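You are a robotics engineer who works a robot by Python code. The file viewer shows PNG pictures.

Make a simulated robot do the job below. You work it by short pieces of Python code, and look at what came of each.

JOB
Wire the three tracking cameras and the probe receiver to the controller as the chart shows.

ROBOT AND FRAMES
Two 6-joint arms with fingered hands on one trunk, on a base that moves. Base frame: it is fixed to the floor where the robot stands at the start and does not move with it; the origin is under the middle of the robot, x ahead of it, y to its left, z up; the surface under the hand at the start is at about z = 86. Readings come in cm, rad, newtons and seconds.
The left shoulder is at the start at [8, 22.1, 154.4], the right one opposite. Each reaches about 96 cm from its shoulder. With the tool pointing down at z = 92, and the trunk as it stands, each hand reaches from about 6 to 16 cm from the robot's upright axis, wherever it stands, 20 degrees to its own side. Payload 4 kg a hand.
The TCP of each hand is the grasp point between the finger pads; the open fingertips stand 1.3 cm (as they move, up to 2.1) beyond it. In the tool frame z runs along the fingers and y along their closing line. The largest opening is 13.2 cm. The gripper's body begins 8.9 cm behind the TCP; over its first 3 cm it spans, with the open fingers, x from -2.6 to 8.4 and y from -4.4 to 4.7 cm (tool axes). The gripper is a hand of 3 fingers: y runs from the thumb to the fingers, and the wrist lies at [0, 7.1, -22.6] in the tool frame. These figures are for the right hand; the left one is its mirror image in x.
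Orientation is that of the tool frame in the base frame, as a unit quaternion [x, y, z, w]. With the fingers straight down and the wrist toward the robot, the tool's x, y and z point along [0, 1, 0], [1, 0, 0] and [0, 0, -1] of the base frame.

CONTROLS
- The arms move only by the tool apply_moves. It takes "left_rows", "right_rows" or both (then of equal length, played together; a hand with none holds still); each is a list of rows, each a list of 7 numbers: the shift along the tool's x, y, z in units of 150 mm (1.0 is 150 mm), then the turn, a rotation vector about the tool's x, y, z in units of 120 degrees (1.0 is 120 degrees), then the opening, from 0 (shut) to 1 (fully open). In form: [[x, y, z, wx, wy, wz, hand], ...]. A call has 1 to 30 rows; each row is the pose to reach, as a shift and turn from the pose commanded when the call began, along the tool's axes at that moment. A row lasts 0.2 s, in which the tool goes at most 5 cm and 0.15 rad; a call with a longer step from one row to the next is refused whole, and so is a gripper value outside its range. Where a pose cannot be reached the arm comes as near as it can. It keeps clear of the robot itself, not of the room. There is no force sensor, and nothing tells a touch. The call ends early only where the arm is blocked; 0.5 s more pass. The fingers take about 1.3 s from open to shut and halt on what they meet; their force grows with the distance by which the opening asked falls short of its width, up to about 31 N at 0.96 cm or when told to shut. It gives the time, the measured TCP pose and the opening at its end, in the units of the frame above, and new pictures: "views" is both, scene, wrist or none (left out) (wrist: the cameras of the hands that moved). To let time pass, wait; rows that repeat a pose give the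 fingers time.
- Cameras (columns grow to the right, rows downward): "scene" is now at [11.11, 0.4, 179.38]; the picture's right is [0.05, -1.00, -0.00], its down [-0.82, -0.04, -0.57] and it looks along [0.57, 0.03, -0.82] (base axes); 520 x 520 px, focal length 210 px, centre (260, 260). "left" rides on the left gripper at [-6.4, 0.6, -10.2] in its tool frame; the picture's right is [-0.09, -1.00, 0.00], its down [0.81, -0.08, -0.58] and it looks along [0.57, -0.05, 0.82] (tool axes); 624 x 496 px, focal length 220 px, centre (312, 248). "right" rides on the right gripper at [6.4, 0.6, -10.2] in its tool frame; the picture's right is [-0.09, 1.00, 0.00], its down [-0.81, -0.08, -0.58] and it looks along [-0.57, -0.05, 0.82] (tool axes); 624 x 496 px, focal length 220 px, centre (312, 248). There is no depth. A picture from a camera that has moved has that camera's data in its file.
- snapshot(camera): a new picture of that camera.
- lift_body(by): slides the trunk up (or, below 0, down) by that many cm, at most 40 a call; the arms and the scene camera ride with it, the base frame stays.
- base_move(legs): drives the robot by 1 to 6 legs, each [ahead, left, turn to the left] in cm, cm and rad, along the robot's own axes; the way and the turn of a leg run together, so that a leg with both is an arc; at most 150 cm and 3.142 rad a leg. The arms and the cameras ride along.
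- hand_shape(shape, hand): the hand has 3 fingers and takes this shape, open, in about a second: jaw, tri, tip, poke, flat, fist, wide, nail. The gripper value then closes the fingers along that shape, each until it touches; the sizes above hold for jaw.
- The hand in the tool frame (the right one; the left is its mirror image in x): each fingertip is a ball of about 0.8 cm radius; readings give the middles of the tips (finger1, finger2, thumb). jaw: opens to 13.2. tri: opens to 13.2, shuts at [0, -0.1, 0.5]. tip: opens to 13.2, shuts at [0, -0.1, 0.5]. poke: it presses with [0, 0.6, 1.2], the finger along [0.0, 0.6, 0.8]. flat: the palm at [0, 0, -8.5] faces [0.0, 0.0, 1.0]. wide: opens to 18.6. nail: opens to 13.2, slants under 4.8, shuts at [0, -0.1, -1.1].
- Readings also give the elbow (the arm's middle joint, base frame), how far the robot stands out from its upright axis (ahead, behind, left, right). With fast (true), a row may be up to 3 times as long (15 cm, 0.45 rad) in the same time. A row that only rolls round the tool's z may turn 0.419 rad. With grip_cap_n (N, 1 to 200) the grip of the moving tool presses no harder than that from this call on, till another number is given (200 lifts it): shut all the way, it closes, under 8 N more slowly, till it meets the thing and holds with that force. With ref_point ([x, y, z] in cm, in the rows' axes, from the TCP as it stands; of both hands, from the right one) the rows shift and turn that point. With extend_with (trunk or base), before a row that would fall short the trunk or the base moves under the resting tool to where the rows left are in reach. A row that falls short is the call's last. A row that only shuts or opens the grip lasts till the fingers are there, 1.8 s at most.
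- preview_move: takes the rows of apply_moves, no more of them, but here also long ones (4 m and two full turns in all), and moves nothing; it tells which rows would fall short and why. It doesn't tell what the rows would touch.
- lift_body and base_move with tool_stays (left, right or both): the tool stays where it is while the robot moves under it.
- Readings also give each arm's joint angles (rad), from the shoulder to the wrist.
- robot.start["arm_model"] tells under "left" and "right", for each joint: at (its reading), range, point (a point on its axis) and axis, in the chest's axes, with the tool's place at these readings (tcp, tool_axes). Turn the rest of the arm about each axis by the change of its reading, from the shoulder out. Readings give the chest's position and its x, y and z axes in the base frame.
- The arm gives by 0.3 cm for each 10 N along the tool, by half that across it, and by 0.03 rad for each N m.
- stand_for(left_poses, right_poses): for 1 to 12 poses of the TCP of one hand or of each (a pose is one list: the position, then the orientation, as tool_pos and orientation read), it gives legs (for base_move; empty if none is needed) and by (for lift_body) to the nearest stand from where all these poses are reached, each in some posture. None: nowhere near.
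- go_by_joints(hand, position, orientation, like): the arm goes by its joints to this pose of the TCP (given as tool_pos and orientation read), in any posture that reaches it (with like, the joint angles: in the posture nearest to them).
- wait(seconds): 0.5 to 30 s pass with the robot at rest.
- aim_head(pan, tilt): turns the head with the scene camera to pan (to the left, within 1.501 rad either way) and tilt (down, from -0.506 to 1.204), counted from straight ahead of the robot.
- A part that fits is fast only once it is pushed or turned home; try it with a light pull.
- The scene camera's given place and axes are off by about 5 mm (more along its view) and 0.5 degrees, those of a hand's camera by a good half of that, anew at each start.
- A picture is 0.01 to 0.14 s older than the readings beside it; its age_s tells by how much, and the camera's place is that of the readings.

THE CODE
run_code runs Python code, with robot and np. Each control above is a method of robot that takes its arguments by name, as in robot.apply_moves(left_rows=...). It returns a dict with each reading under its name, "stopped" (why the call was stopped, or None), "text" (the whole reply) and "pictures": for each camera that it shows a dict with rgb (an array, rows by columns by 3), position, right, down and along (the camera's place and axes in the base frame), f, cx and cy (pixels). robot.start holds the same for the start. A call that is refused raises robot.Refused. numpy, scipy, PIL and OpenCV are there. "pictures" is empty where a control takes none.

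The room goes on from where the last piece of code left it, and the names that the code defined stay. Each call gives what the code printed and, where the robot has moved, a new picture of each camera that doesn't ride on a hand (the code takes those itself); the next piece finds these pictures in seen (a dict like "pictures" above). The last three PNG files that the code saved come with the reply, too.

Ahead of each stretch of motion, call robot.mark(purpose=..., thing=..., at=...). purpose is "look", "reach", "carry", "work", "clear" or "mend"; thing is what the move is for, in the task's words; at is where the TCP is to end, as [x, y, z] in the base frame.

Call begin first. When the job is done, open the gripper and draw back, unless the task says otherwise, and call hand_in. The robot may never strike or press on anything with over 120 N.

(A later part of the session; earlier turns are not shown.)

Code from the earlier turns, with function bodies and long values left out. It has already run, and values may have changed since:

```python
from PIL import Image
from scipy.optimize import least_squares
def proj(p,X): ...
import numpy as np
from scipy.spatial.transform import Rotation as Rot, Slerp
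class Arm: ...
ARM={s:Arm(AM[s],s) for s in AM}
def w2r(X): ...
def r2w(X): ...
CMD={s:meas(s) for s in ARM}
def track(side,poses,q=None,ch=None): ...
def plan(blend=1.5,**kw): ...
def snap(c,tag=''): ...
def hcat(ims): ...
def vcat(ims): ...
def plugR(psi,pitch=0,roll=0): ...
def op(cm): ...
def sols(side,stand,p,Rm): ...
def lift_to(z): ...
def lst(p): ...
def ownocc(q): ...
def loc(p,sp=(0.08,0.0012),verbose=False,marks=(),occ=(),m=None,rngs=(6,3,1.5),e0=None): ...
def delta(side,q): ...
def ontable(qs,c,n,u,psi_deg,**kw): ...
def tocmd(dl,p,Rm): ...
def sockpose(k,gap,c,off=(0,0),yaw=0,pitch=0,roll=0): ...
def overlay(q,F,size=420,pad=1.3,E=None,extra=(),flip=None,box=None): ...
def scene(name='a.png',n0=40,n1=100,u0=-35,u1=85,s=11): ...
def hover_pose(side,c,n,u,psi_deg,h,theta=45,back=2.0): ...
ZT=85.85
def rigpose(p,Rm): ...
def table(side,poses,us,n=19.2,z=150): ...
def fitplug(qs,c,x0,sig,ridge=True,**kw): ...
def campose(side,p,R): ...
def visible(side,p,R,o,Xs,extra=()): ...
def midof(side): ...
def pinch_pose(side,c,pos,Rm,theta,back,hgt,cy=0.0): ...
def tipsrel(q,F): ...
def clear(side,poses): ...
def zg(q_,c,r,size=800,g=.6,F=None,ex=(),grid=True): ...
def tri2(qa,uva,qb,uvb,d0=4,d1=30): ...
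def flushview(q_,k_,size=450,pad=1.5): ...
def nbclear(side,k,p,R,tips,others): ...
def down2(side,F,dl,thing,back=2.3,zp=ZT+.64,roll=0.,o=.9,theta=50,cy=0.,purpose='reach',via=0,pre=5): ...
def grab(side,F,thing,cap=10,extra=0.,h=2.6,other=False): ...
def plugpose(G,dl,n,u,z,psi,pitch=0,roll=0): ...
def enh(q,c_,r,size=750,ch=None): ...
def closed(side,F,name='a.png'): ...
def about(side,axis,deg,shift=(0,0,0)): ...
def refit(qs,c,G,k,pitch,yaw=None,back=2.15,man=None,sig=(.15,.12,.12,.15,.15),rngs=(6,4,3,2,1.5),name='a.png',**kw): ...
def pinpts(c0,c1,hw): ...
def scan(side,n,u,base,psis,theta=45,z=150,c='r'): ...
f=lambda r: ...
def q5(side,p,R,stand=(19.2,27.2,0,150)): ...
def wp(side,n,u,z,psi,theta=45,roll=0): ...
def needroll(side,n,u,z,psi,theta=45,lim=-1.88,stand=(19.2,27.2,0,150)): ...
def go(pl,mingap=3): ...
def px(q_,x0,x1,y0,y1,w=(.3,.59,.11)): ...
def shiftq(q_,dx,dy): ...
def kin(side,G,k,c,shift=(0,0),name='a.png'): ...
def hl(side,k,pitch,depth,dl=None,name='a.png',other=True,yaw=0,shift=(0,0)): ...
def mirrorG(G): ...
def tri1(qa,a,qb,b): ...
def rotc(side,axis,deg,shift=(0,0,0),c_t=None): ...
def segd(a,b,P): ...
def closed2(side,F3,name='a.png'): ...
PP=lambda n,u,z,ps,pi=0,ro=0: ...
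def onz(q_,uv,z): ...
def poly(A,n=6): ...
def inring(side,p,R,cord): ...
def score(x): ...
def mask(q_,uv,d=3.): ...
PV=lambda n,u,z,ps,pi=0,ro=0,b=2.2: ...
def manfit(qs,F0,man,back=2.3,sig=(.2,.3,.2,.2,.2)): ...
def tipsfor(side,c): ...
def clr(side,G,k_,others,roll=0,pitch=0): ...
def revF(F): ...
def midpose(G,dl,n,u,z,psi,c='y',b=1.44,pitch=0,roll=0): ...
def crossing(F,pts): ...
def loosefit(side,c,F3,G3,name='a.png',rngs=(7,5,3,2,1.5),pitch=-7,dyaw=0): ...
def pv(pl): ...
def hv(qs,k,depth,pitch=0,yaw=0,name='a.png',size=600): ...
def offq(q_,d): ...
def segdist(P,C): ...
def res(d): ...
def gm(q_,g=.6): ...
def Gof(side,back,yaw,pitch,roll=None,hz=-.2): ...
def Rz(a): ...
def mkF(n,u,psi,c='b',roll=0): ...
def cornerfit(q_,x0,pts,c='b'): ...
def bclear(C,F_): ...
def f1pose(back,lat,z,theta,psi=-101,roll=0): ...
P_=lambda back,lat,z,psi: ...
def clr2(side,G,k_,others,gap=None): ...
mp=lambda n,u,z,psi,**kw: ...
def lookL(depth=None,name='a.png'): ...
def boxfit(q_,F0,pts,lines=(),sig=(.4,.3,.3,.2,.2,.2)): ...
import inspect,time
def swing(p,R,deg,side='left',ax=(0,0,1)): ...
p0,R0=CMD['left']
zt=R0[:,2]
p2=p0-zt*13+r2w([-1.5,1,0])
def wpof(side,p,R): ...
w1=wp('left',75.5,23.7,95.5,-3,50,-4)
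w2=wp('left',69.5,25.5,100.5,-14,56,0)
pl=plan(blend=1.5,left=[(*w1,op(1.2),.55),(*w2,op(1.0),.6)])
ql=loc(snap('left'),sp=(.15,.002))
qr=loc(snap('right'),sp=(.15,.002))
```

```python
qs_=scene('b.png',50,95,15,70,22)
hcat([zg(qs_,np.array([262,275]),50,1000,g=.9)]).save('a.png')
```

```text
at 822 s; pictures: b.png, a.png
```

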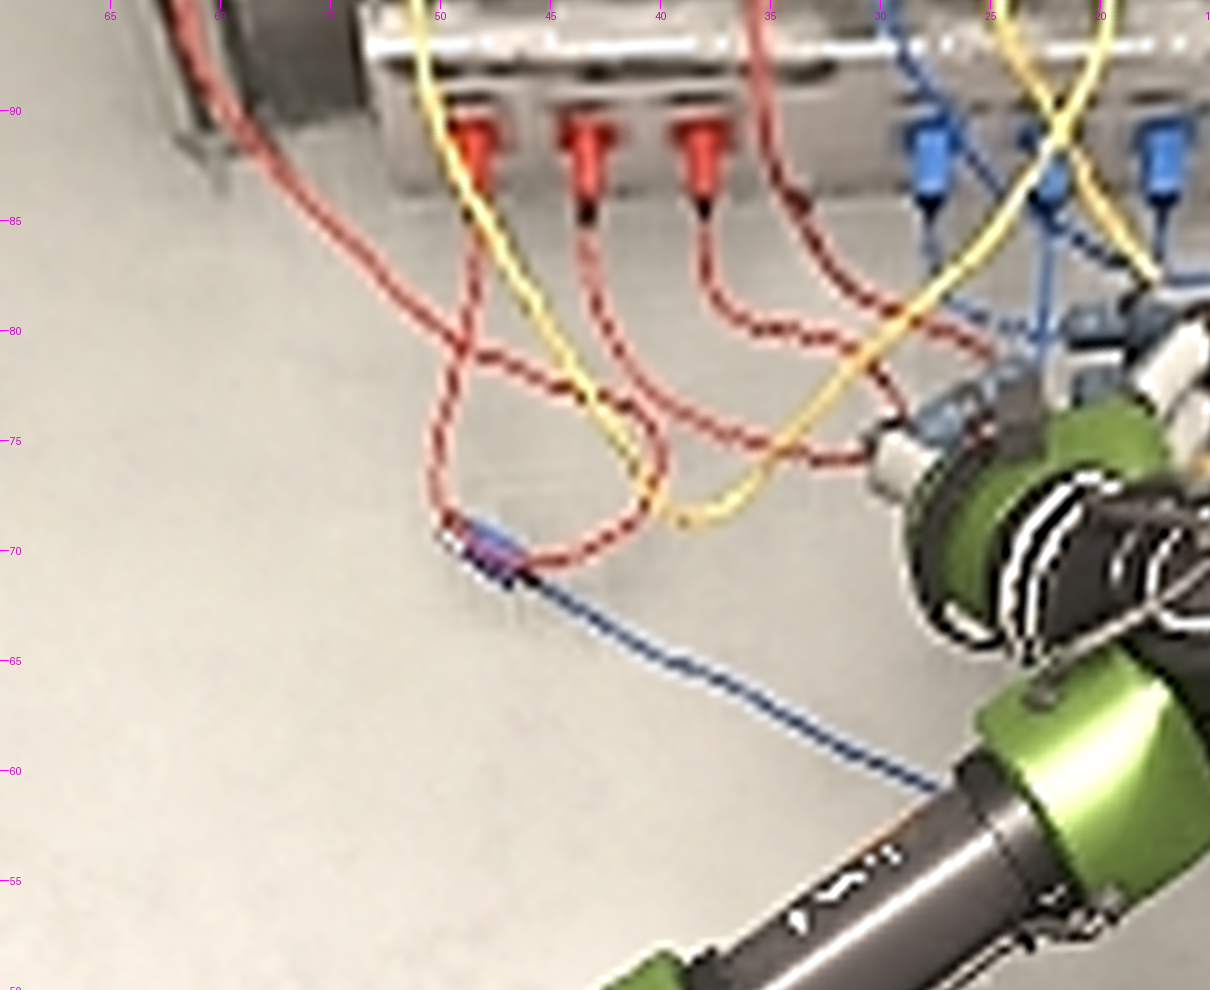

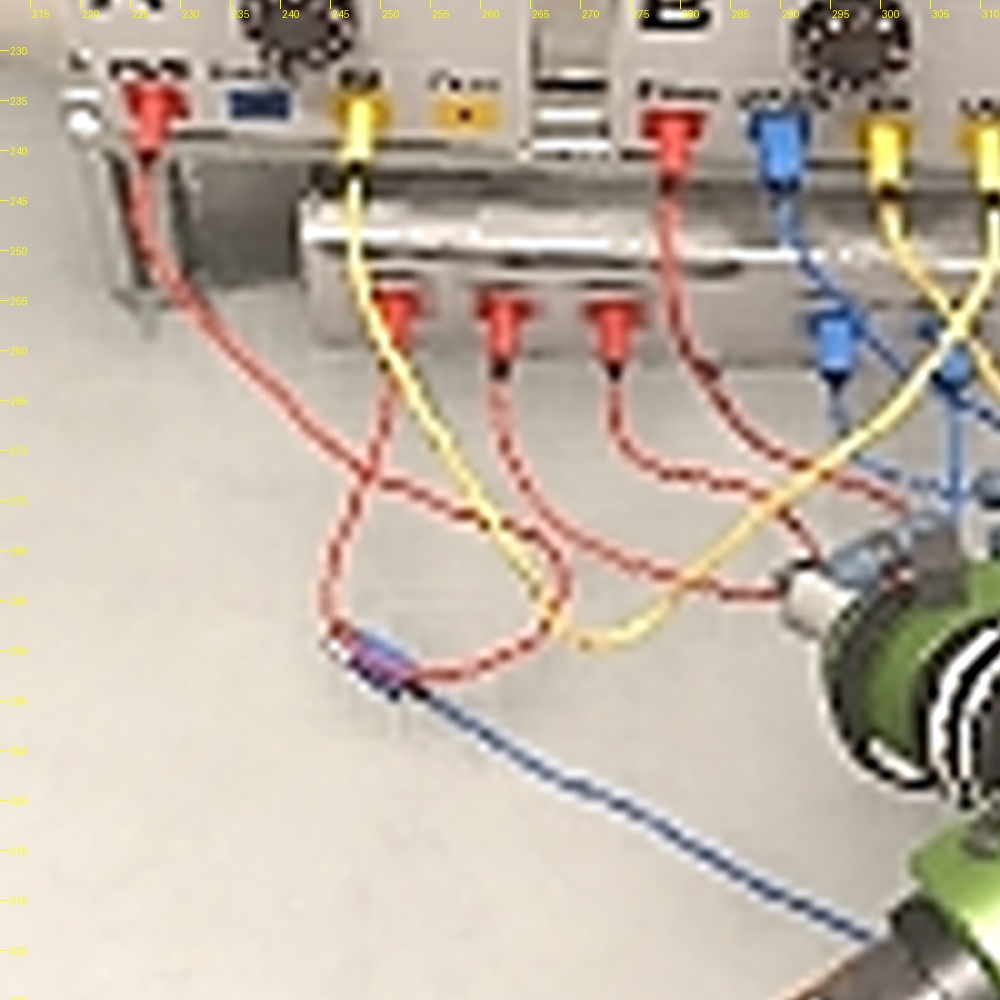

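```python
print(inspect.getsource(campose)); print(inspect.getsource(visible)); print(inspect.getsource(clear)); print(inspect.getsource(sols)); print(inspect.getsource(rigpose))
table('left',[(69.5,25.5,106.5,-14,56),(67,42,108,-35,52),(68,58,104,-65,45),(70,62,99,-80,42),(78.5,69,108.5,-78,63)],[40.4],n=18.6,z=149)
table('right',[(69.3,1.8,109.5,35,52),(71,22,108,30,52),(64,40,103,45,50),(69.2,47,86.8,62,47),(62,42,86.8,50,47),(62,42,86.8,30,47),(70,48,100,30,47),(84.2,53.3,102.9,0,47)],[40.4],n=18.6,z=149)
```

```text
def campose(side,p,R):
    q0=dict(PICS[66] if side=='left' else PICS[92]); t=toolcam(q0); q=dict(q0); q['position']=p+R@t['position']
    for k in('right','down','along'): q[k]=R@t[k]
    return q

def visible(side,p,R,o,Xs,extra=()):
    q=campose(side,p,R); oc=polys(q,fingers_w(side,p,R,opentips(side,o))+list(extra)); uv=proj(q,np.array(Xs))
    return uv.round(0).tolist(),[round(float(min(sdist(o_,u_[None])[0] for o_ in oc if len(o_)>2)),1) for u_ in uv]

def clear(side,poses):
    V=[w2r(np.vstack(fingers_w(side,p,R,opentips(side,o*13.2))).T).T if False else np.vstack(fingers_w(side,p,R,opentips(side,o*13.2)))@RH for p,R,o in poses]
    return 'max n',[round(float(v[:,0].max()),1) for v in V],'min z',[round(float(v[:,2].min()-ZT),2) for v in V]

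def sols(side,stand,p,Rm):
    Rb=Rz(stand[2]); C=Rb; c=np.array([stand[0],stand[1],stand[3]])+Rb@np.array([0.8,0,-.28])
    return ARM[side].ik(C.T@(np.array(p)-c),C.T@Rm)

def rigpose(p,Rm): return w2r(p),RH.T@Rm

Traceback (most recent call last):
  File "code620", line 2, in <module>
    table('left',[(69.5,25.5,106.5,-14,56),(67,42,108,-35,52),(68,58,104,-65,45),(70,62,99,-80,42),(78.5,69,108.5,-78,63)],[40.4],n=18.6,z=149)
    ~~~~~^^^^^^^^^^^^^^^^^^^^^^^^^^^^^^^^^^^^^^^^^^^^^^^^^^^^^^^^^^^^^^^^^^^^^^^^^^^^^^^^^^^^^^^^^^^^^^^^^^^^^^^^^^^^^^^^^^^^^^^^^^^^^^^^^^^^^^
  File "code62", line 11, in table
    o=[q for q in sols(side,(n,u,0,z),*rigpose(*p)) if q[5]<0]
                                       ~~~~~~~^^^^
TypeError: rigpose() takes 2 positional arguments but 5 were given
at 822 s; pictures: none, as the robot has not moved
```

```python
table('left',[wp('left',*a) for a in [(69.5,25.5,106.5,-14,56),(67,42,108,-35,52),(68,58,104,-65,45),(70,62,99,-80,42),(78.5,69,108.5,-78,63)]],[40.4],n=18.6,z=149)
table('right',[wp('right',*a) for a in [(69.3,1.8,109.5,35,52),(71,22,108,30,52),(64,40,103,45,50),(69.2,47,86.8,62,47),(62,42,86.8,50,47),(62,42,86.8,30,47),(70,48,100,30,47),(84.2,53.3,102.9,0,47)]],[40.4],n=18.6,z=149)
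Xs=[r2w(x) for x in ([69.7,47.8,86.5],[67,45,91],[66,38,95],[75,50,90])]
for a in [(68,58,104,-65,45),(70,62,99,-80,42),(66,60,101,-60,40),(78.5,69,108.5,-78,63)]:
    p_,R_=wp('left',*a); print(a,w2r(campose('left',p_,R_)['position']).round(1),visible('left',p_,R_,1.0,Xs))
```

```text
left 18.6 40.4 149 ['0.13[-0.9 -1.9 -0.3|1.6]', '0.34[-0.6 -1.6 -0.9|2.2]', '0.39[0.1 -1.3 -2.1|2.2]', '0.49[0.4 -1.2 -2.5|1.9]', '0.51[0.8 -1.4 -2.5|1.7]']
right 18.6 40.4 149 ['0.39[0.2 -1.3 -2.0|2.2]', '0.30[-0.4 -1.4 -1.3|2.3]', '0.39[-0.6 -1.4 -1.0|2.2]', '1.06[-0.5 -0.9 -1.1|1.5]', '0.85[-0.7 -1.0 -0.8|1.7]', '0.64[-0.8 -1.4 -0.4|1.7]', '0.39[-0.7 -1.6 -0.7|1.8]', '0.22[-0.7 -1.8 -0.2|1.0]']
(68, 58, 104, -65, 45) [ 60.2  65.8 106.9] ([[311.0, 92.0], [260.0, 110.0], [205.0, 147.0], [341.0, 151.0]], [122.0, 102.7, 71.2, 78.9])
(70, 62, 99, -80, 42) [ 64.5  71.4 102.4] ([[278.0, 155.0], [234.0, 178.0], [200.0, 213.0], [311.0, 200.0]], [57.5, 35.1, 13.4, 23.3])
(66, 60, 101, -60, 40) [ 57.7  66.8 104.8] ([[285.0, 139.0], [236.0, 155.0], [180.0, 184.0], [312.0, 191.0]], [72.5, 57.9, 48.1, 29.9])
(78.5, 69, 108.5, -78, 63) [ 72.6  78.7 108.1] ([[258.0, -30.0], [211.0, 2.0], [187.0, 56.0], [290.0, 35.0]], [242.1, 212.9, 163.8, 176.7])
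at 822 s; pictures: none, as the robot has not moved
```

```python
robot.mark(purpose='clear',thing='plug in DATA 2',at=lst(CMD['left'][0]+[0,0,6]))
lift_to(149)
w1=wp('left',67.5,42,108,-35,52); w2=wp('left',68,57,105,-65,45); w3=wp('left',70,63,100,-78,42)
pl=plan(blend=2,left=[(*w1,op(1.0),.9),(*w2,op(1.0),.9),(*w3,op(1.0),.7)])
robot.mark(purpose='clear',thing='way for the right hand to the last blue plug',at=lst(w3[0]))
go(pl)
ql=loc(snap('left'),sp=(.15,.002),verbose=True); qs_=scene('b.png',45,95,10,70,20)
Image.fromarray(ql['rgb']).resize((1560,1240),Image.LANCZOS).save('a.png')
```

```text
left rows 14 min margin [0.88 0.94 0.3  1.97 0.14 0.52] max step 0.27 end q [ 0.29 -0.04  0.    1.95  0.35 -1.28 -2.48]
arm gap 8.3
left t 826.9 rig [70.54 62.17 99.66] err [ 0.05 -0.02 -0.13] rot [-0.23  0.05 -0.19] open 1.02
loc left 705 8 pts 194 e [ 0.05  0.04 -0.03] [-0.    0.11  0.02] sd [0.045 0.027 0.035] bias -0.02 rms 0.11
at 827 s; pictures: scene, b.png, a.png
```

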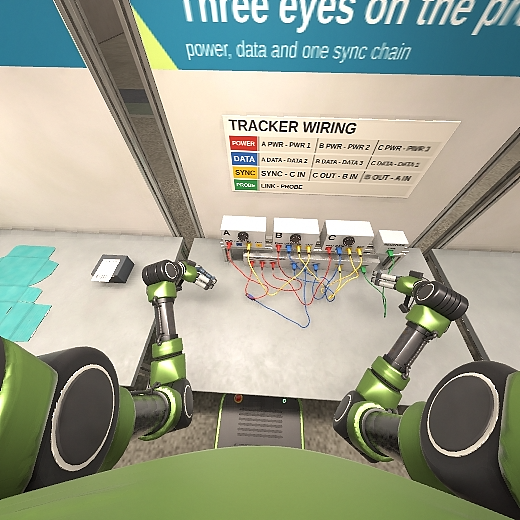

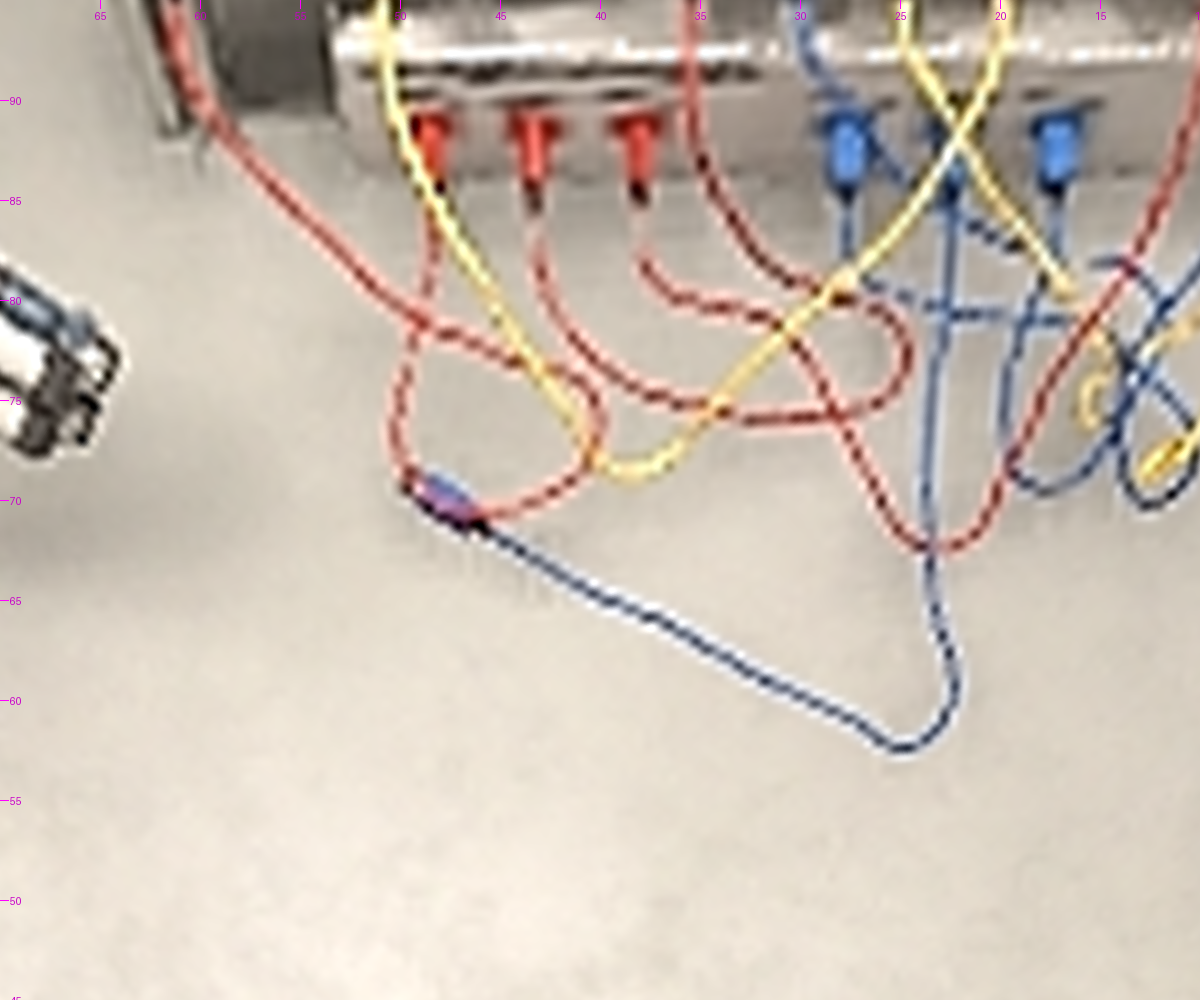

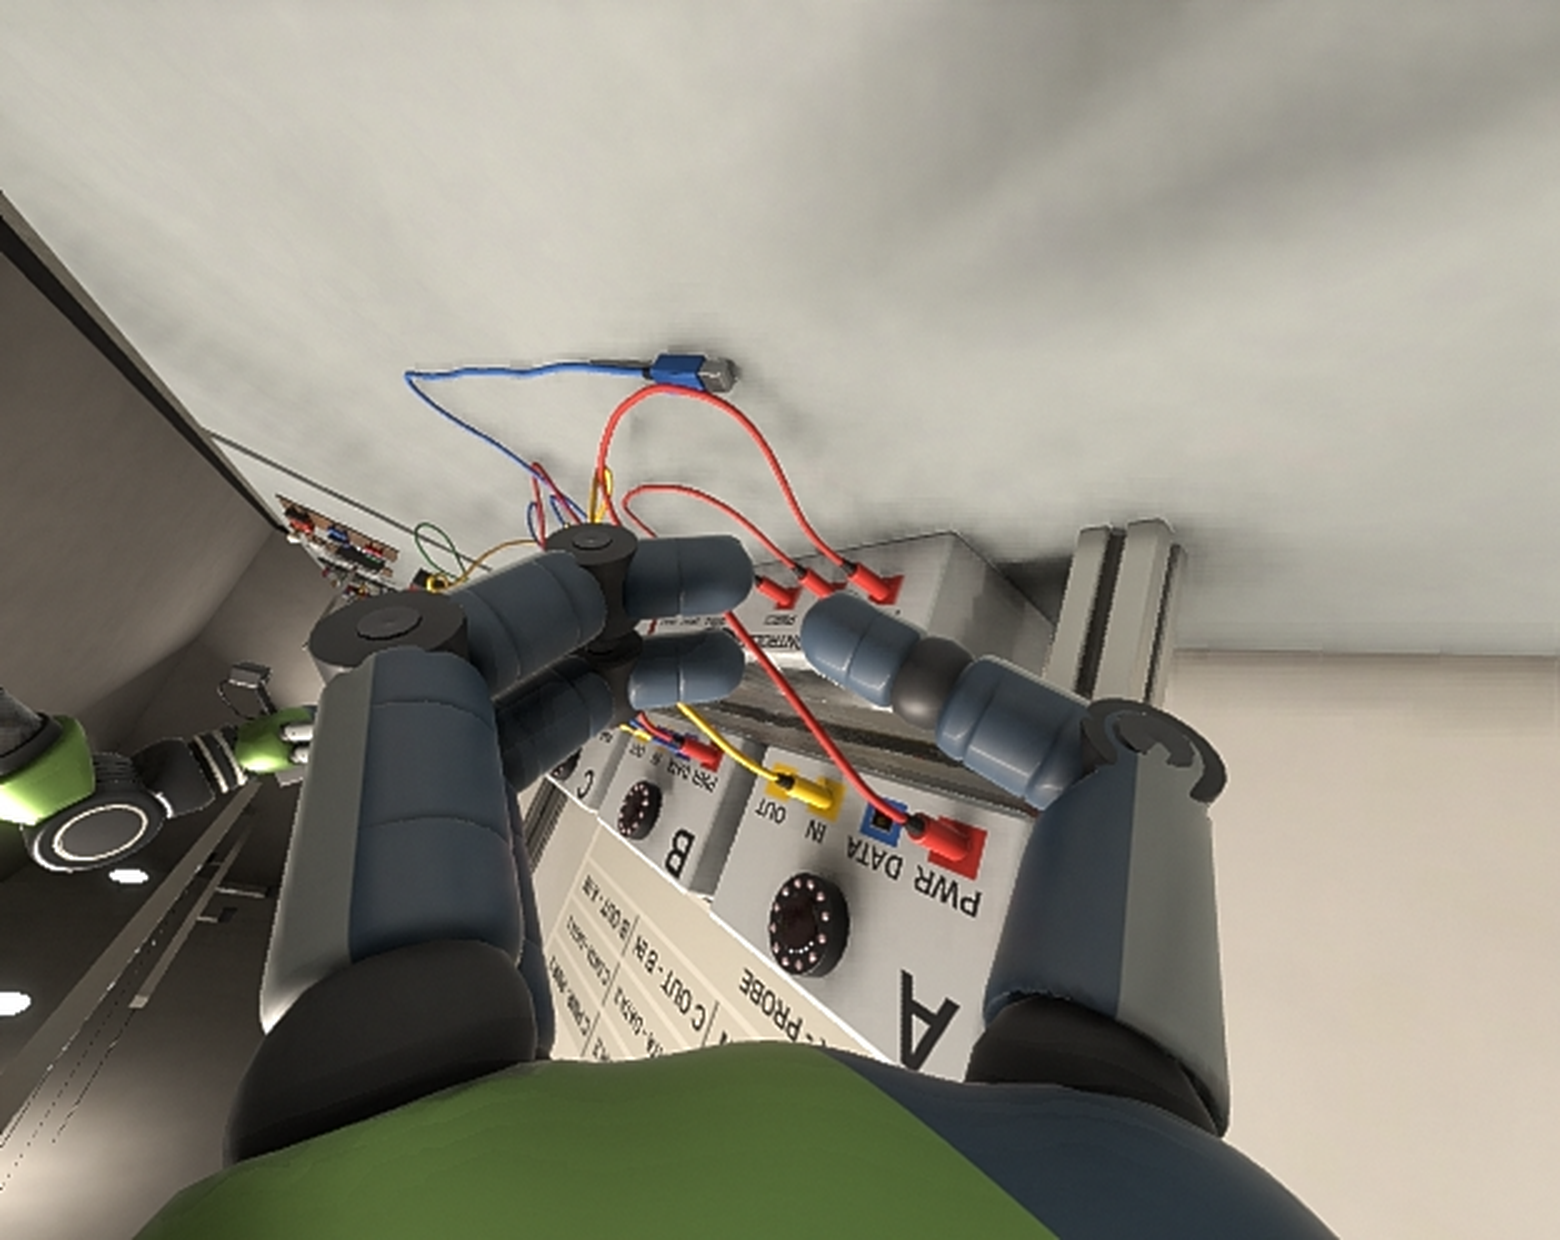

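```python
F=ontable([ql,qs_],'b',69.7,47.8,62,rngs=(8,5,3,2,1.5))
print(F['x'][:3].round(2),np.degrees(F['x'][3]).round(1))
def rt2uv(pts):  # points in the top view b.png -> scene pixels
    return proj(qs_,np.array([r2w([95-y/20,70-x/20,86.4]) for x,y in pts]))
redS=rt2uv([(435,250),(420,320),(403,380),(395,430),(405,470),(440,502),(490,515),(540,500),(585,470),(602,430),(590,390),(550,372),(480,345),(420,322),(350,265),(280,195),(210,120)])
redL=np.array([(840,565),(812,535),(790,490),(768,445),(740,410),(700,392),(665,388),(630,402),(610,430),(601,470),(605,505),(620,530),(660,560),(727,612),(780,680),(830,750),(880,805),(915,825)])/2.5
T=tri2(ql,redL[:12],qs_,redS,10,45); print(T.round(1))
yelS=rt2uv([(385,40),(410,150),(470,260),(540,370),(585,440),(610,468),(640,472),(680,452),(740,390),(820,300),(900,220),(960,140)])
yelL=np.array([(598,520),(600,490),(605,470),(610,480),(608,510),(685,708),(720,745),(760,772)])/2.5
print(tri2(ql,yelL,qs_,yelS,10,50).round(1))
hcat([overlay(ql,F,600,pad=2.5),overlay(qs_,F,600,pad=2.5)]).save('a.png')
```

```text
b mid [69.58 47.61 86.46] ypr [52.8 -0.   0. ] sd [0.02 0.04 0.01] [1.2 0.3 0.1] n [60, 0] rms 0.71 bias [-1.28  0.  ] bw 0.73
[69.58 47.61 86.46] 52.8
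[[79.  52.7 92.6  0.1]
 [79.9 48.1 89.7  0.1]
 [77.6 48.  88.1  0. ]
 [74.4 49.8 88.   0.1]
 [72.3 50.  87.6  0. ]
 [70.4 49.2 87.7  0. ]
 [69.2 47.9 88.   0. ]
 [68.4 46.3 88.8  0. ]
 [67.9 48.  91.5  0. ]
 [68.2 49.1 93.8  0. ]
 [69.  49.3 95.1  0. ]
 [72.1 40.6 92.9  0. ]]
[[ 70.6  41.5  93.3   0. ]
 [ 70.1  40.4  91.3   0. ]
 [ 70.   39.6  89.8   0. ]
 [ 71.1  36.3  88.8   0. ]
 [ 70.8  41.3  92.4   0. ]
 [ 76.9  47.7 101.3   0. ]
 [ 79.1  48.5 102.3   0.1]
 [ 81.5  49.2 102.8   1.1]]
at 827 s; pictures: a.png
```

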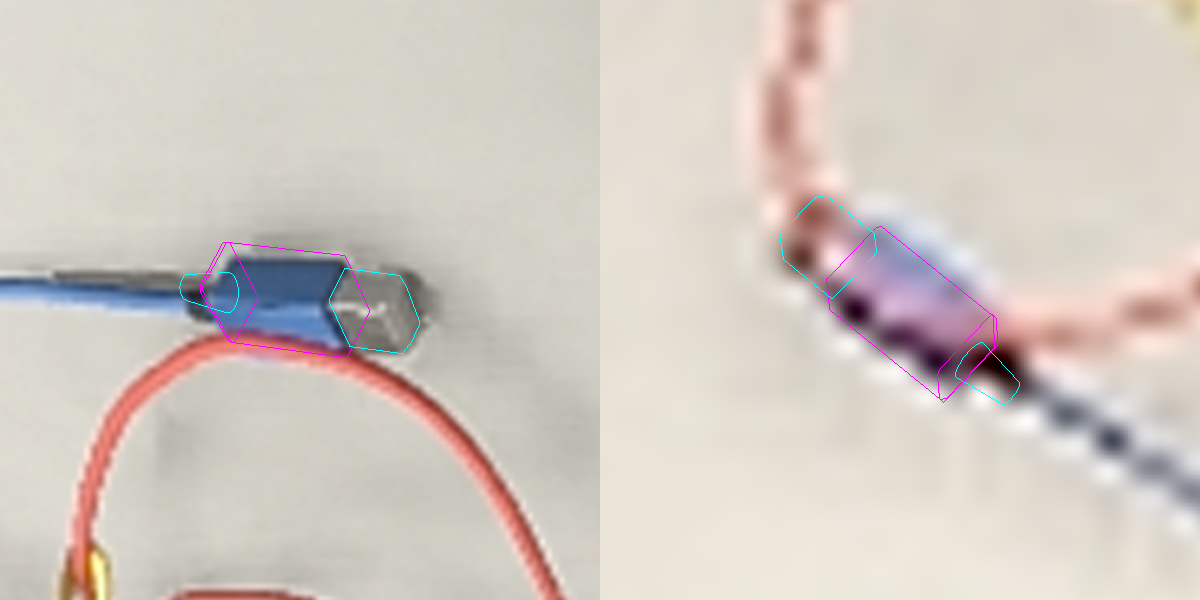

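```python
F=ontable([ql],'b',69.95,47.7,60,rngs=(3,2,1.5))
hcat([overlay(ql,F,600,pad=2.),overlay(qs_,F,600,pad=2.5)]).save('a.png')
tb=np.array([[1.24,1.34,-.97],[-1.2,.3,-1.25],[.05,-1.1,-1.3]])
for th in (44,47,50):
  for back in (2.0,2.3):
    for pre in (0,5):
      pos,Rm=sockpose('A DATA',-1.29,'b'); pin=pos-Rm[:,0]*back+[0,0,.27]
      p_,R_=pinch_pose('right','b',pin,plugR(-np.radians(pre),0,0),th,0,0,0)
      print(th,back,pre,nbclear('right','A DATA',p_,R_,tb,['A PWR','A IN']))
```

```text
b mid [69.6  47.4  86.46] ypr [61.8  0.   0. ] sd [0.02 0.04 0.01] [1.4 0.3 0.1] n [42] rms 0.41 bias [-0.63  0.  ] bw 0.73
44 2.0 0 ({'A PWR': [-0.13, 1.49], 'A IN': [0.35, 0.32]}, 'panel', -0.31, 'lens', 1.33)
44 2.0 5 ({'A PWR': [-0.1, 1.73], 'A IN': [0.55, 0.47]}, 'panel', -0.43, 'lens', 1.27)
44 2.3 0 ({'A PWR': [-0.13, 1.27], 'A IN': [0.43, 0.34]}, 'panel', -0.01, 'lens', 1.33)
44 2.3 5 ({'A PWR': [-0.11, 1.5], 'A IN': [0.66, 0.49]}, 'panel', -0.13, 'lens', 1.27)
47 2.0 0 ({'A PWR': [-0.11, 1.43], 'A IN': [0.29, 0.21]}, 'panel', -0.18, 'lens', 1.28)
47 2.0 5 ({'A PWR': [-0.1, 1.67], 'A IN': [0.5, 0.37]}, 'panel', -0.3, 'lens', 1.23)
47 2.3 0 ({'A PWR': [-0.12, 1.22], 'A IN': [0.38, 0.24]}, 'panel', 0.12, 'lens', 1.28)
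47 2.3 5 ({'A PWR': [-0.1, 1.44], 'A IN': [0.63, 0.4]}, 'panel', 0.0, 'lens', 1.23)
50 2.0 0 ({'A PWR': [-0.1, 1.37], 'A IN': [0.23, 0.07]}, 'panel', -0.04, 'lens', 1.24)
50 2.0 5 ({'A PWR': [-0.1, 1.59], 'A IN': [0.46, 0.26]}, 'panel', -0.16, 'lens', 1.19)
50 2.3 0 ({'A PWR': [-0.11, 1.16], 'A IN': [0.33, 0.13]}, 'panel', 0.26, 'lens', 1.24)
50 2.3 5 ({'A PWR': [-0.09, 1.38], 'A IN': [0.59, 0.3]}, 'panel', 0.14, 'lens', 1.19)
at 827 s; pictures: a.png
```

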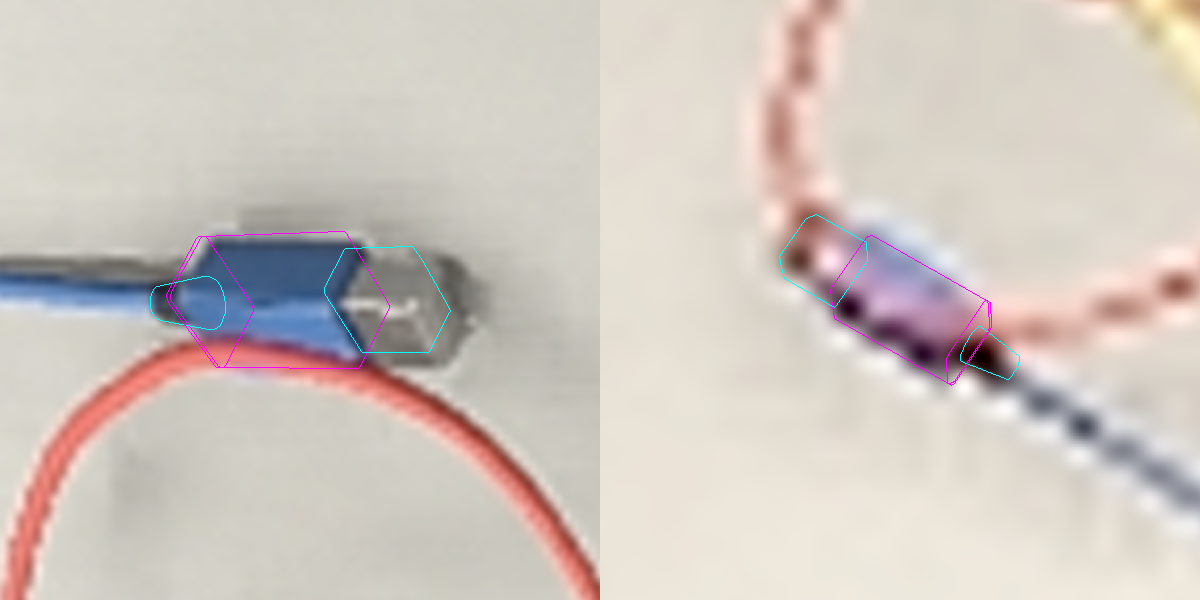

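```python
k='A DATA'; thing='plug of the last blue cord for A DATA'
hd=np.radians(60); ax=np.array([np.cos(hd),np.sin(hd),0])
c0=np.array([69.75,47.7,0])-6*ax
p1,R1=hover_pose('right','b',c0[0],c0[1],60,1.6,theta=48,back=2.3)
w=[(*wp('right',70,22,108,33,52),op(1.6),.9),(*wp('right',65,37,100,52,49),op(1.6),.9),(p1+r2w([-1,-.5,3]),R1,op(1.6),.8),(p1,R1,op(1.6),.5)]
pl=plan(blend=1.5,right=w); print(clear('right',pl['right'][::3]))
robot.mark(purpose='reach',thing=thing,at=lst(p1))
if go(pl):
    q=loc(snap('right','hover'),sp=(.15,.002),verbose=True); dl=delta('right',q); print('true-cmd',w2r(dl[0]).round(2))
    ql=loc(snap('left'),sp=(.15,.002))
    F=ontable([q],'b',69.75,47.7,60,rngs=(8,5,3,2,1.5)); print(tipsrel(q,F).round(2).tolist())
    vcat([hcat([Image.fromarray(q['rgb']).resize((880,700)),overlay(q,F,700,pad=2.2,E=F['E'][0])]),hcat([zg(ql,np.array([255,170]),70,880,g=.9),overlay(ql,F,700,pad=2.)])]).save('a.png')
```

```text
('max n', [71.0, 71.4, 71.1, 68.5, 68.0, 69.5], 'min z', [22.14, 21.58, 20.21, 15.57, 9.01, 2.07])
right rows 17 min margin [1.26 0.85 0.25 2.39 0.68 1.05] max step 0.13 end q [-0.52 -0.2   0.    1.71 -0.47 -0.85 -1.17]
arm gap 18.0
right t 831.7 rig [67.17 42.51 88.16] err [ 0.18  0.15 -0.01] rot [-0.12 -0.06 -0.1 ] open 1.5
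loc right 707 7 pts 236 e [0.04 0.1  0.02] [-0.05 -0.06 -0.01] sd [0.027 0.032 0.038] bias -0.04 rms 0.18
true-cmd [ 0.2  -0.03 -0.08]
b mid [69.84 47.61 86.46] ypr [60.7 -0.  -0. ] sd [0.73 0.74 0.02] [16.4  0.3  0.1] n [1] rms 0.0 bias [-0.1  0. ] bw 0.73
[[-8.0, 1.65, 1.82], [-6.7, 0.7, 3.37], [-8.37, -1.83, 1.73]]
at 832 s; pictures: scene, a.png
```

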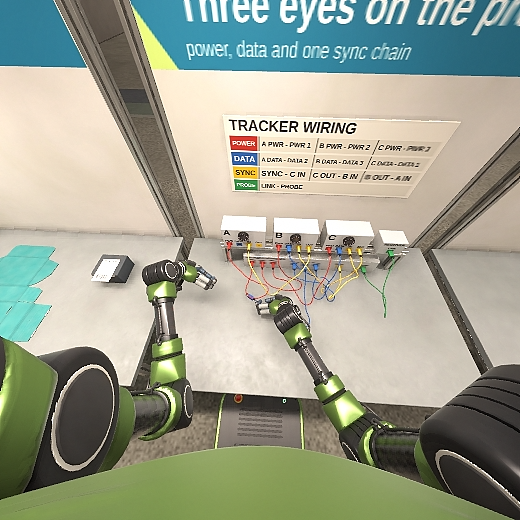

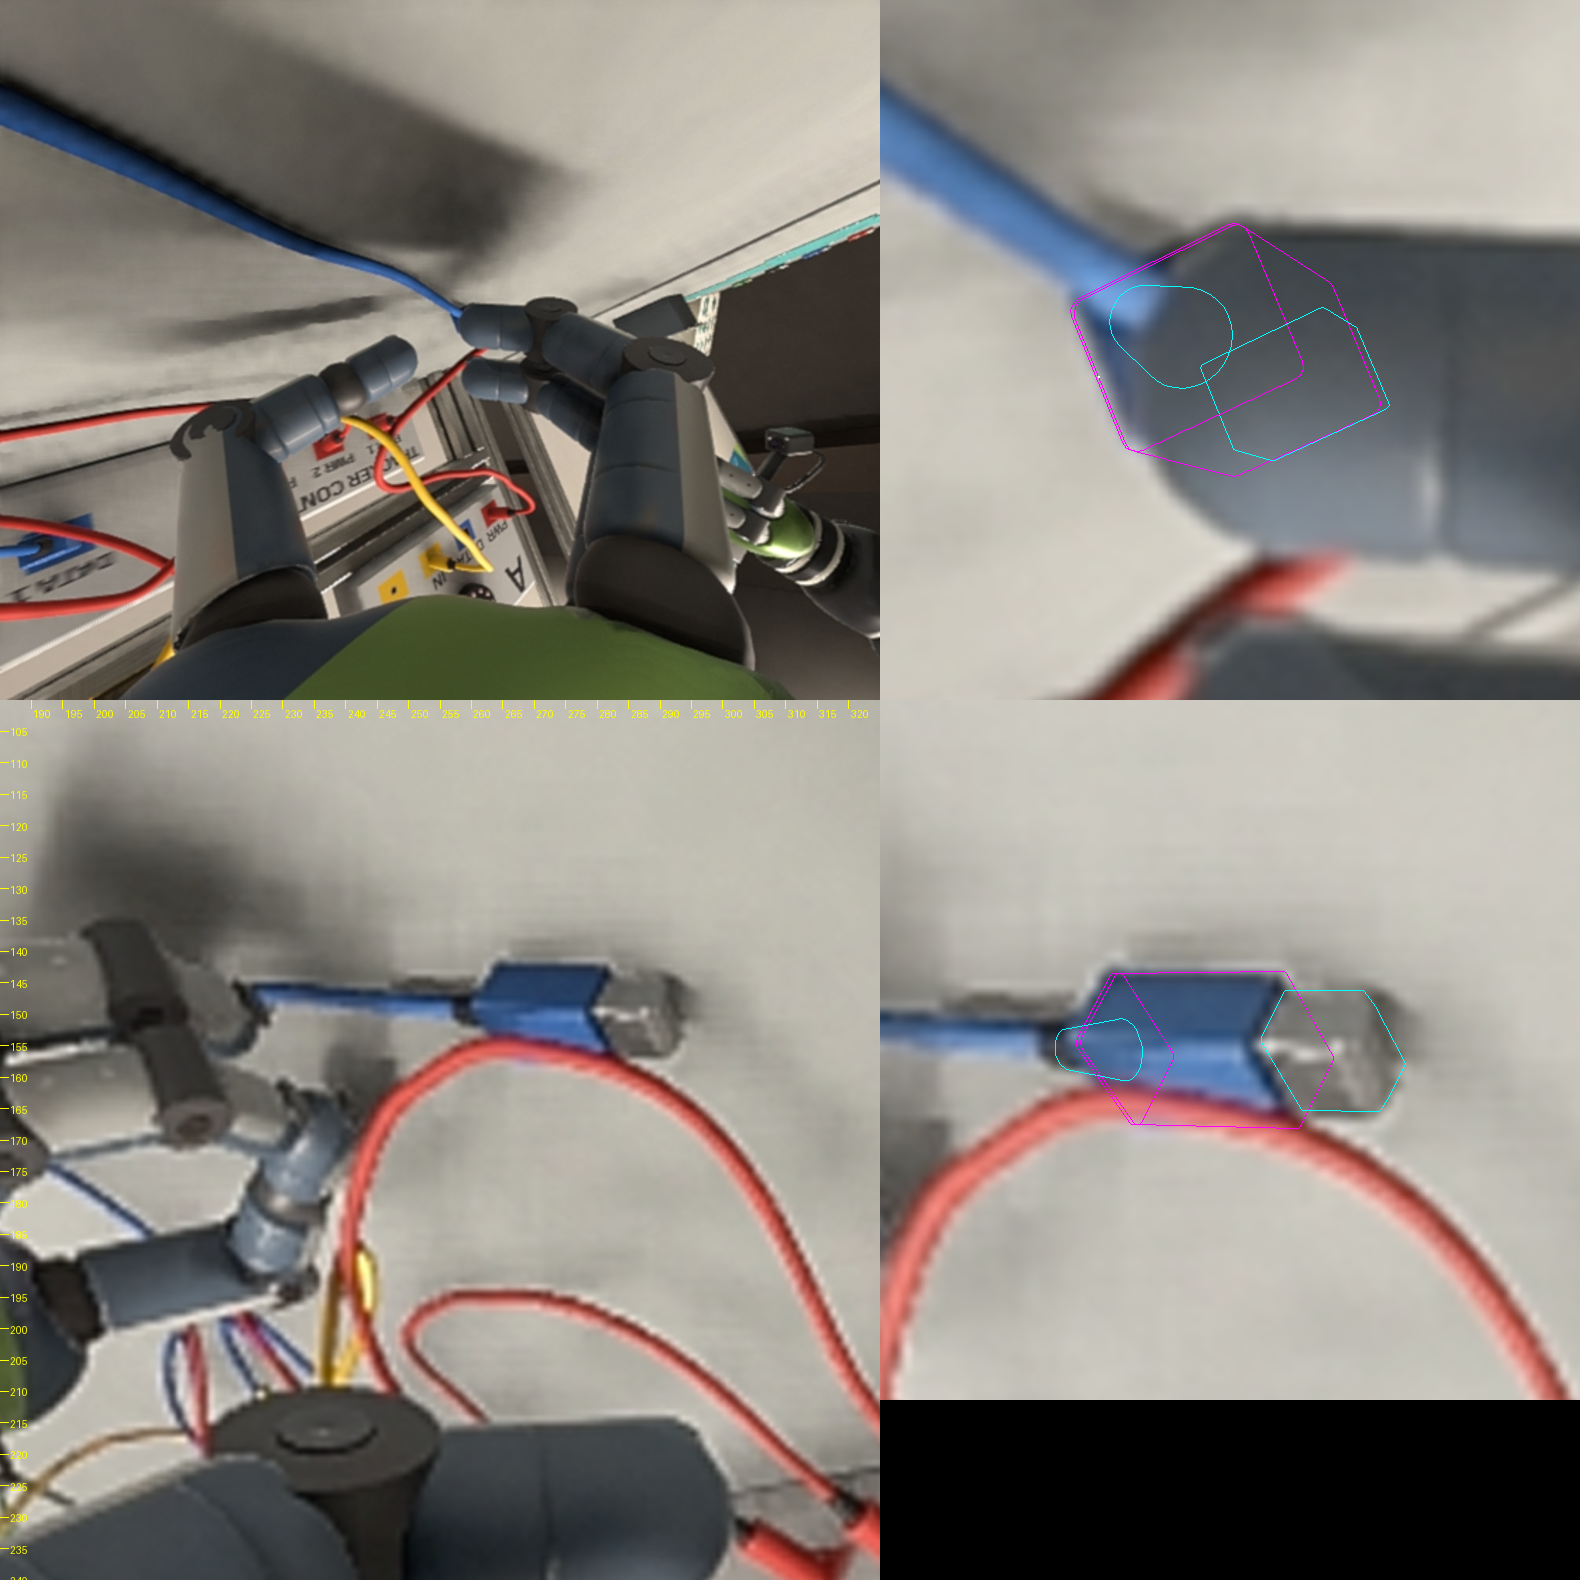

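```python
def grippose(F,dl,back=2.25,zp=ZT+.9,theta=49,pre=0,roll=0,cy=0):
    pin=F['pos']-F['R'][:,0]*back; pin[2]=zp
    return tocmd(dl,*pinch_pose('right','b',pin,plugR(F['x'][3]-np.radians(pre),0,-np.radians(roll)),theta,0,0,cy))
gp,gR=grippose(F,dl); a_=F['R'][:,0]
pl=plan(blend=.8,right=[(gp-a_*5.2+[0,0,.25],gR,op(1.6),.3),(gp-a_*2.0+[0,0,.1],gR,op(1.6),.25)])
robot.mark(purpose='reach',thing=thing,at=lst(gp))
go(pl)
q=loc(snap('right','pre'),sp=(.15,.002),verbose=True); dl=delta('right',q); print('true-cmd',w2r(dl[0]).round(2))
ql=loc(snap('left'),sp=(.15,.002))
F1=ontable([q],'b',*F['x'][:2],60.7,rngs=(3,2,1.5)); print(tipsrel(q,F1).round(2).tolist())
vcat([hcat([zg(q,np.array([312,248]),130,880,g=.8),overlay(q,F1,700,pad=2.2,E=F1['E'][0])]),hcat([zg(ql,np.array([255,170]),60,880,g=.9),overlay(ql,F1,700,pad=2.)])]).save('a.png')
```

```text
right rows 5 min margin [1.31 0.96 0.88 2.36 1.19 1.83] max step 0.04 end q [-0.56 -0.11  0.    1.58 -0.5  -0.81 -1.1 ]
arm gap 15.2
right t 833.2 rig [69.1  45.85 87.01] err [0.18 0.05 0.17] rot [ 0.09 -0.07 -0.2 ] open 1.5
loc right 709 4 pts 138 e [-0.07  0.39  0.03] [ 0.08  0.01 -0.48] sd [0.044 0.082 0.037] bias 0.03 rms 0.13
true-cmd [0.09 0.13 0.03]
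b mid [69.51 47.47 86.46] ypr [56.9  0.  -0. ] sd [0.06 0.06 0.01] [0.9 0.2 0.1] n [78] rms 0.27 bias [-0.1   0.02] bw 0.68
[[-3.79, 1.46, 0.58], [-2.47, 0.59, 2.16], [-3.92, -2.04, 0.48]]
at 833 s; pictures: scene, a.png
```

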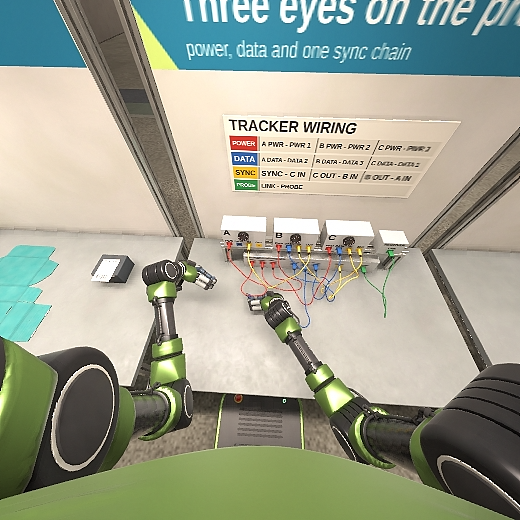

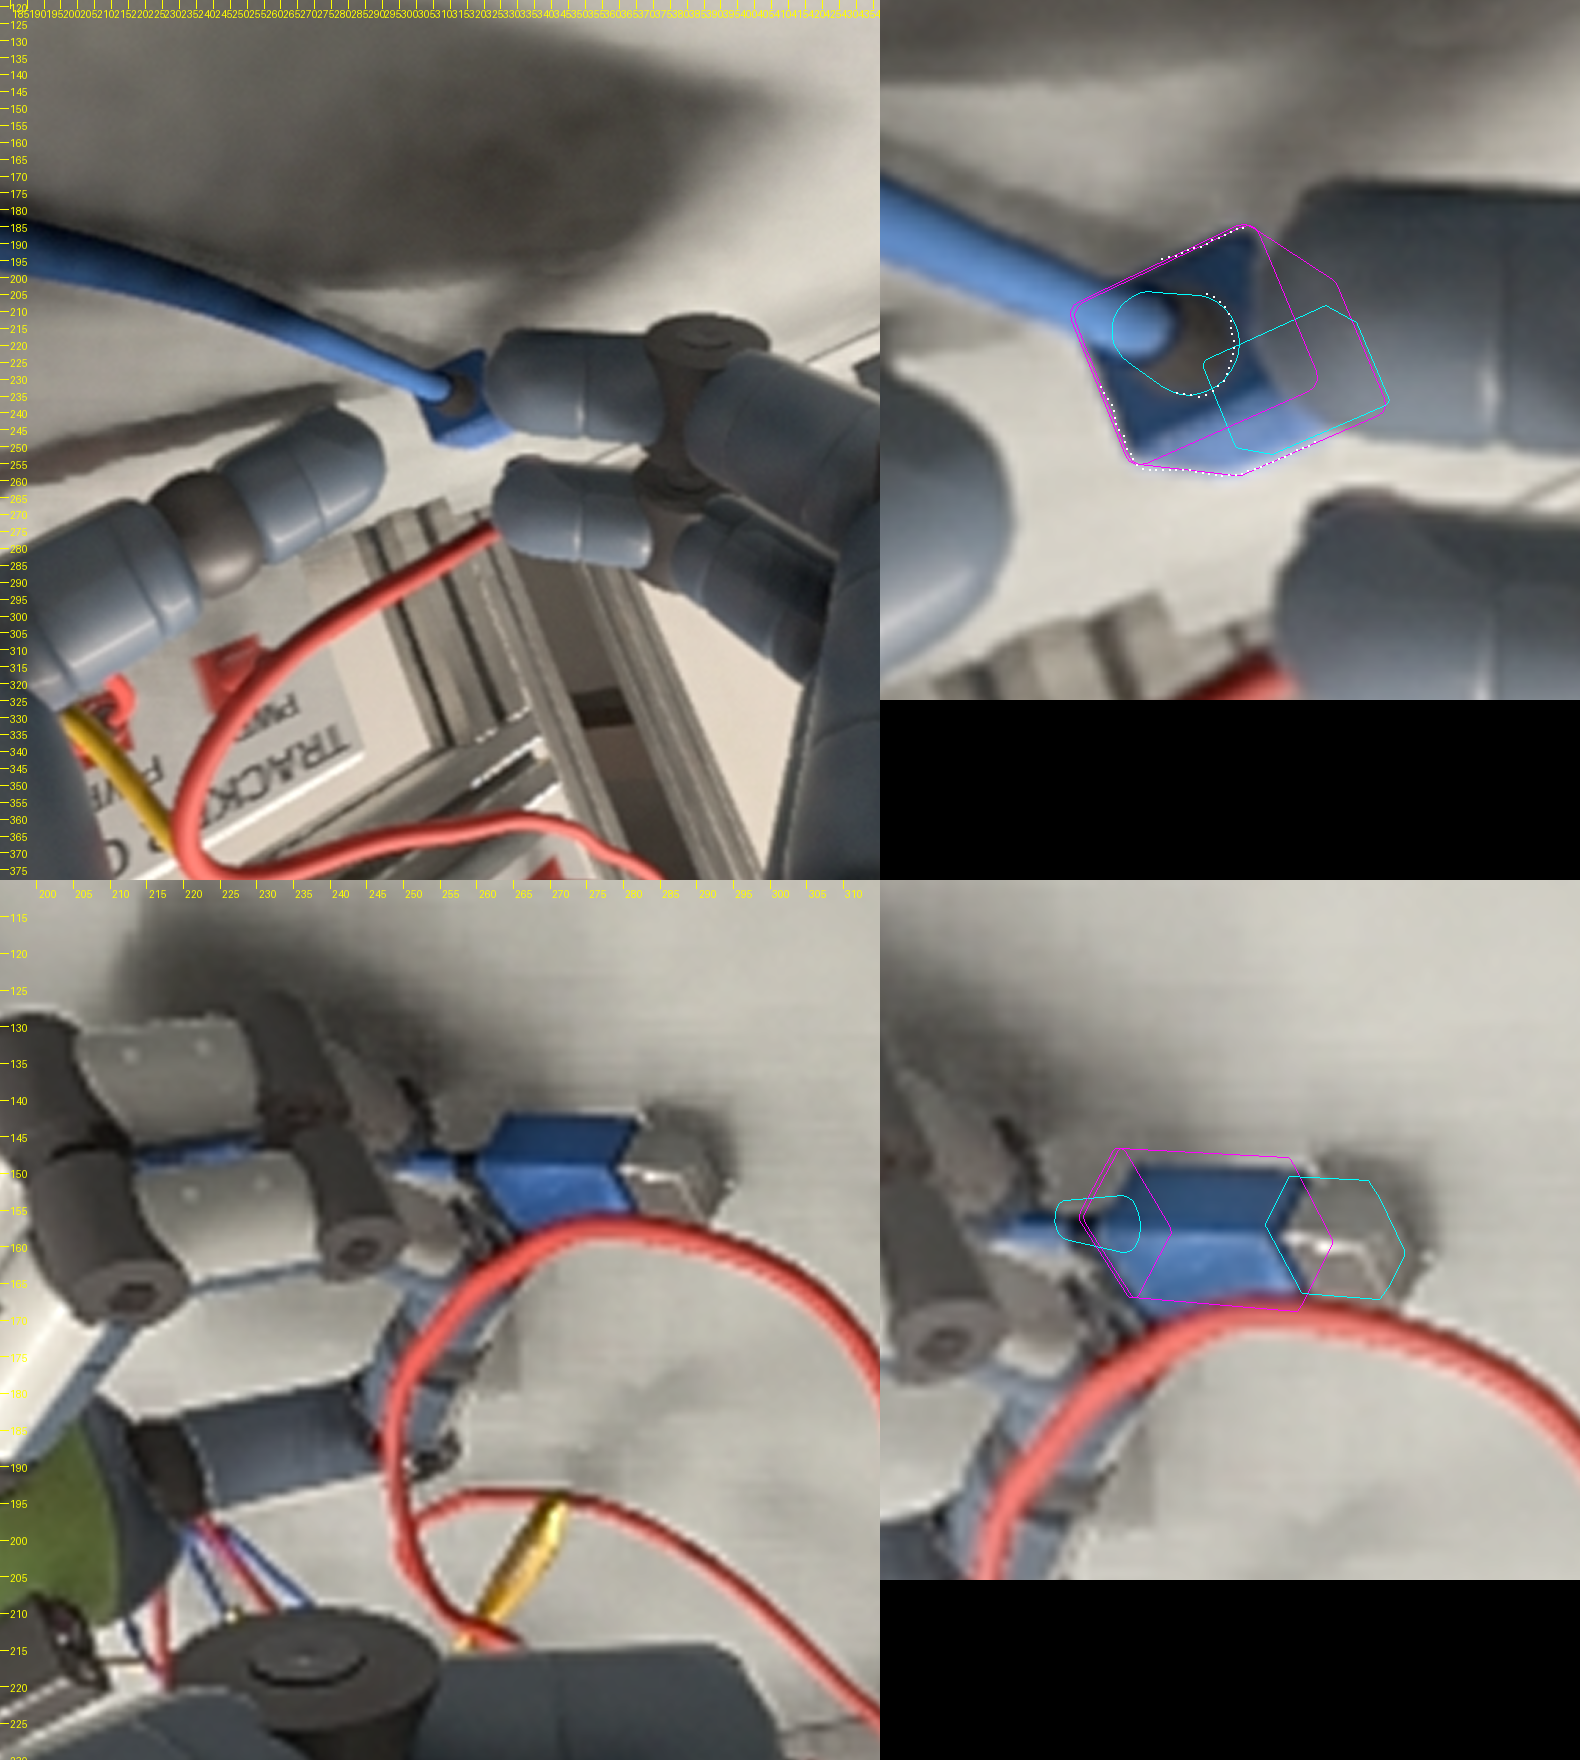

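```python
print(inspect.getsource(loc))
q=loc(snap('right','pre'),sp=(.1,.0007),verbose=True); dl=delta('right',q); print('true-cmd',w2r(dl[0]).round(2))
F1=fitplug([q,ql],'b',[69.85,47.7,ZT+.61,np.radians(60.5),0,0],[.15,.15,.06,.05,.005,.001],occ=[ownocc(q),ownocc(q)+ownocc(ql)],sb=.2,rngs=(3,2,1.5))
print(tipsrel(q,F1).round(2).tolist())
hcat([overlay(q,F1,800,pad=1.8,E=F1['E'][0]),overlay(ql,F1,800,pad=1.6,E=F1['E'][1])]).save('a.png')
```

```text
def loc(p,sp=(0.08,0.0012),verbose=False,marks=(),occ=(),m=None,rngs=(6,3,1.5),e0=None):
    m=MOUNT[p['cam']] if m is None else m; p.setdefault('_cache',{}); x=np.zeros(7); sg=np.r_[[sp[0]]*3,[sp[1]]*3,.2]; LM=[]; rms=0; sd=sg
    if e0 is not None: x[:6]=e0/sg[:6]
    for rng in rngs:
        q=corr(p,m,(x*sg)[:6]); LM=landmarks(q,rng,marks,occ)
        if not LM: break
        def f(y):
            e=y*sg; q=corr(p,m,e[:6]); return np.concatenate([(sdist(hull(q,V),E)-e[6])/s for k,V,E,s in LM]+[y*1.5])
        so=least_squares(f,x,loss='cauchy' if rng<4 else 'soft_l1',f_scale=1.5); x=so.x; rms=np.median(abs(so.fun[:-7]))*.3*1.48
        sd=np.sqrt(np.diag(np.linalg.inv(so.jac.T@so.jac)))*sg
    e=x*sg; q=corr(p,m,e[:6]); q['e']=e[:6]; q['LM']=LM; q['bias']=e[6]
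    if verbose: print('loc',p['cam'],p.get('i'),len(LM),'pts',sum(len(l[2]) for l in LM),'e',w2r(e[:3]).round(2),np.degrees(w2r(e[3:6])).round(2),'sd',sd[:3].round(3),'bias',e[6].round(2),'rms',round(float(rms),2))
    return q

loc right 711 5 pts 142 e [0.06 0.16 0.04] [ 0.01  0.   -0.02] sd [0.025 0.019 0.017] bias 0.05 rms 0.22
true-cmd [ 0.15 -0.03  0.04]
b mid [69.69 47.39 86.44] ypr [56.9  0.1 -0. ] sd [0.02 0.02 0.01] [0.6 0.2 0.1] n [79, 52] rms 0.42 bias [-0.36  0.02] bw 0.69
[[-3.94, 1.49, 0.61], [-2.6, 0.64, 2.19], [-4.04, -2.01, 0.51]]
at 833 s; pictures: a.png
```

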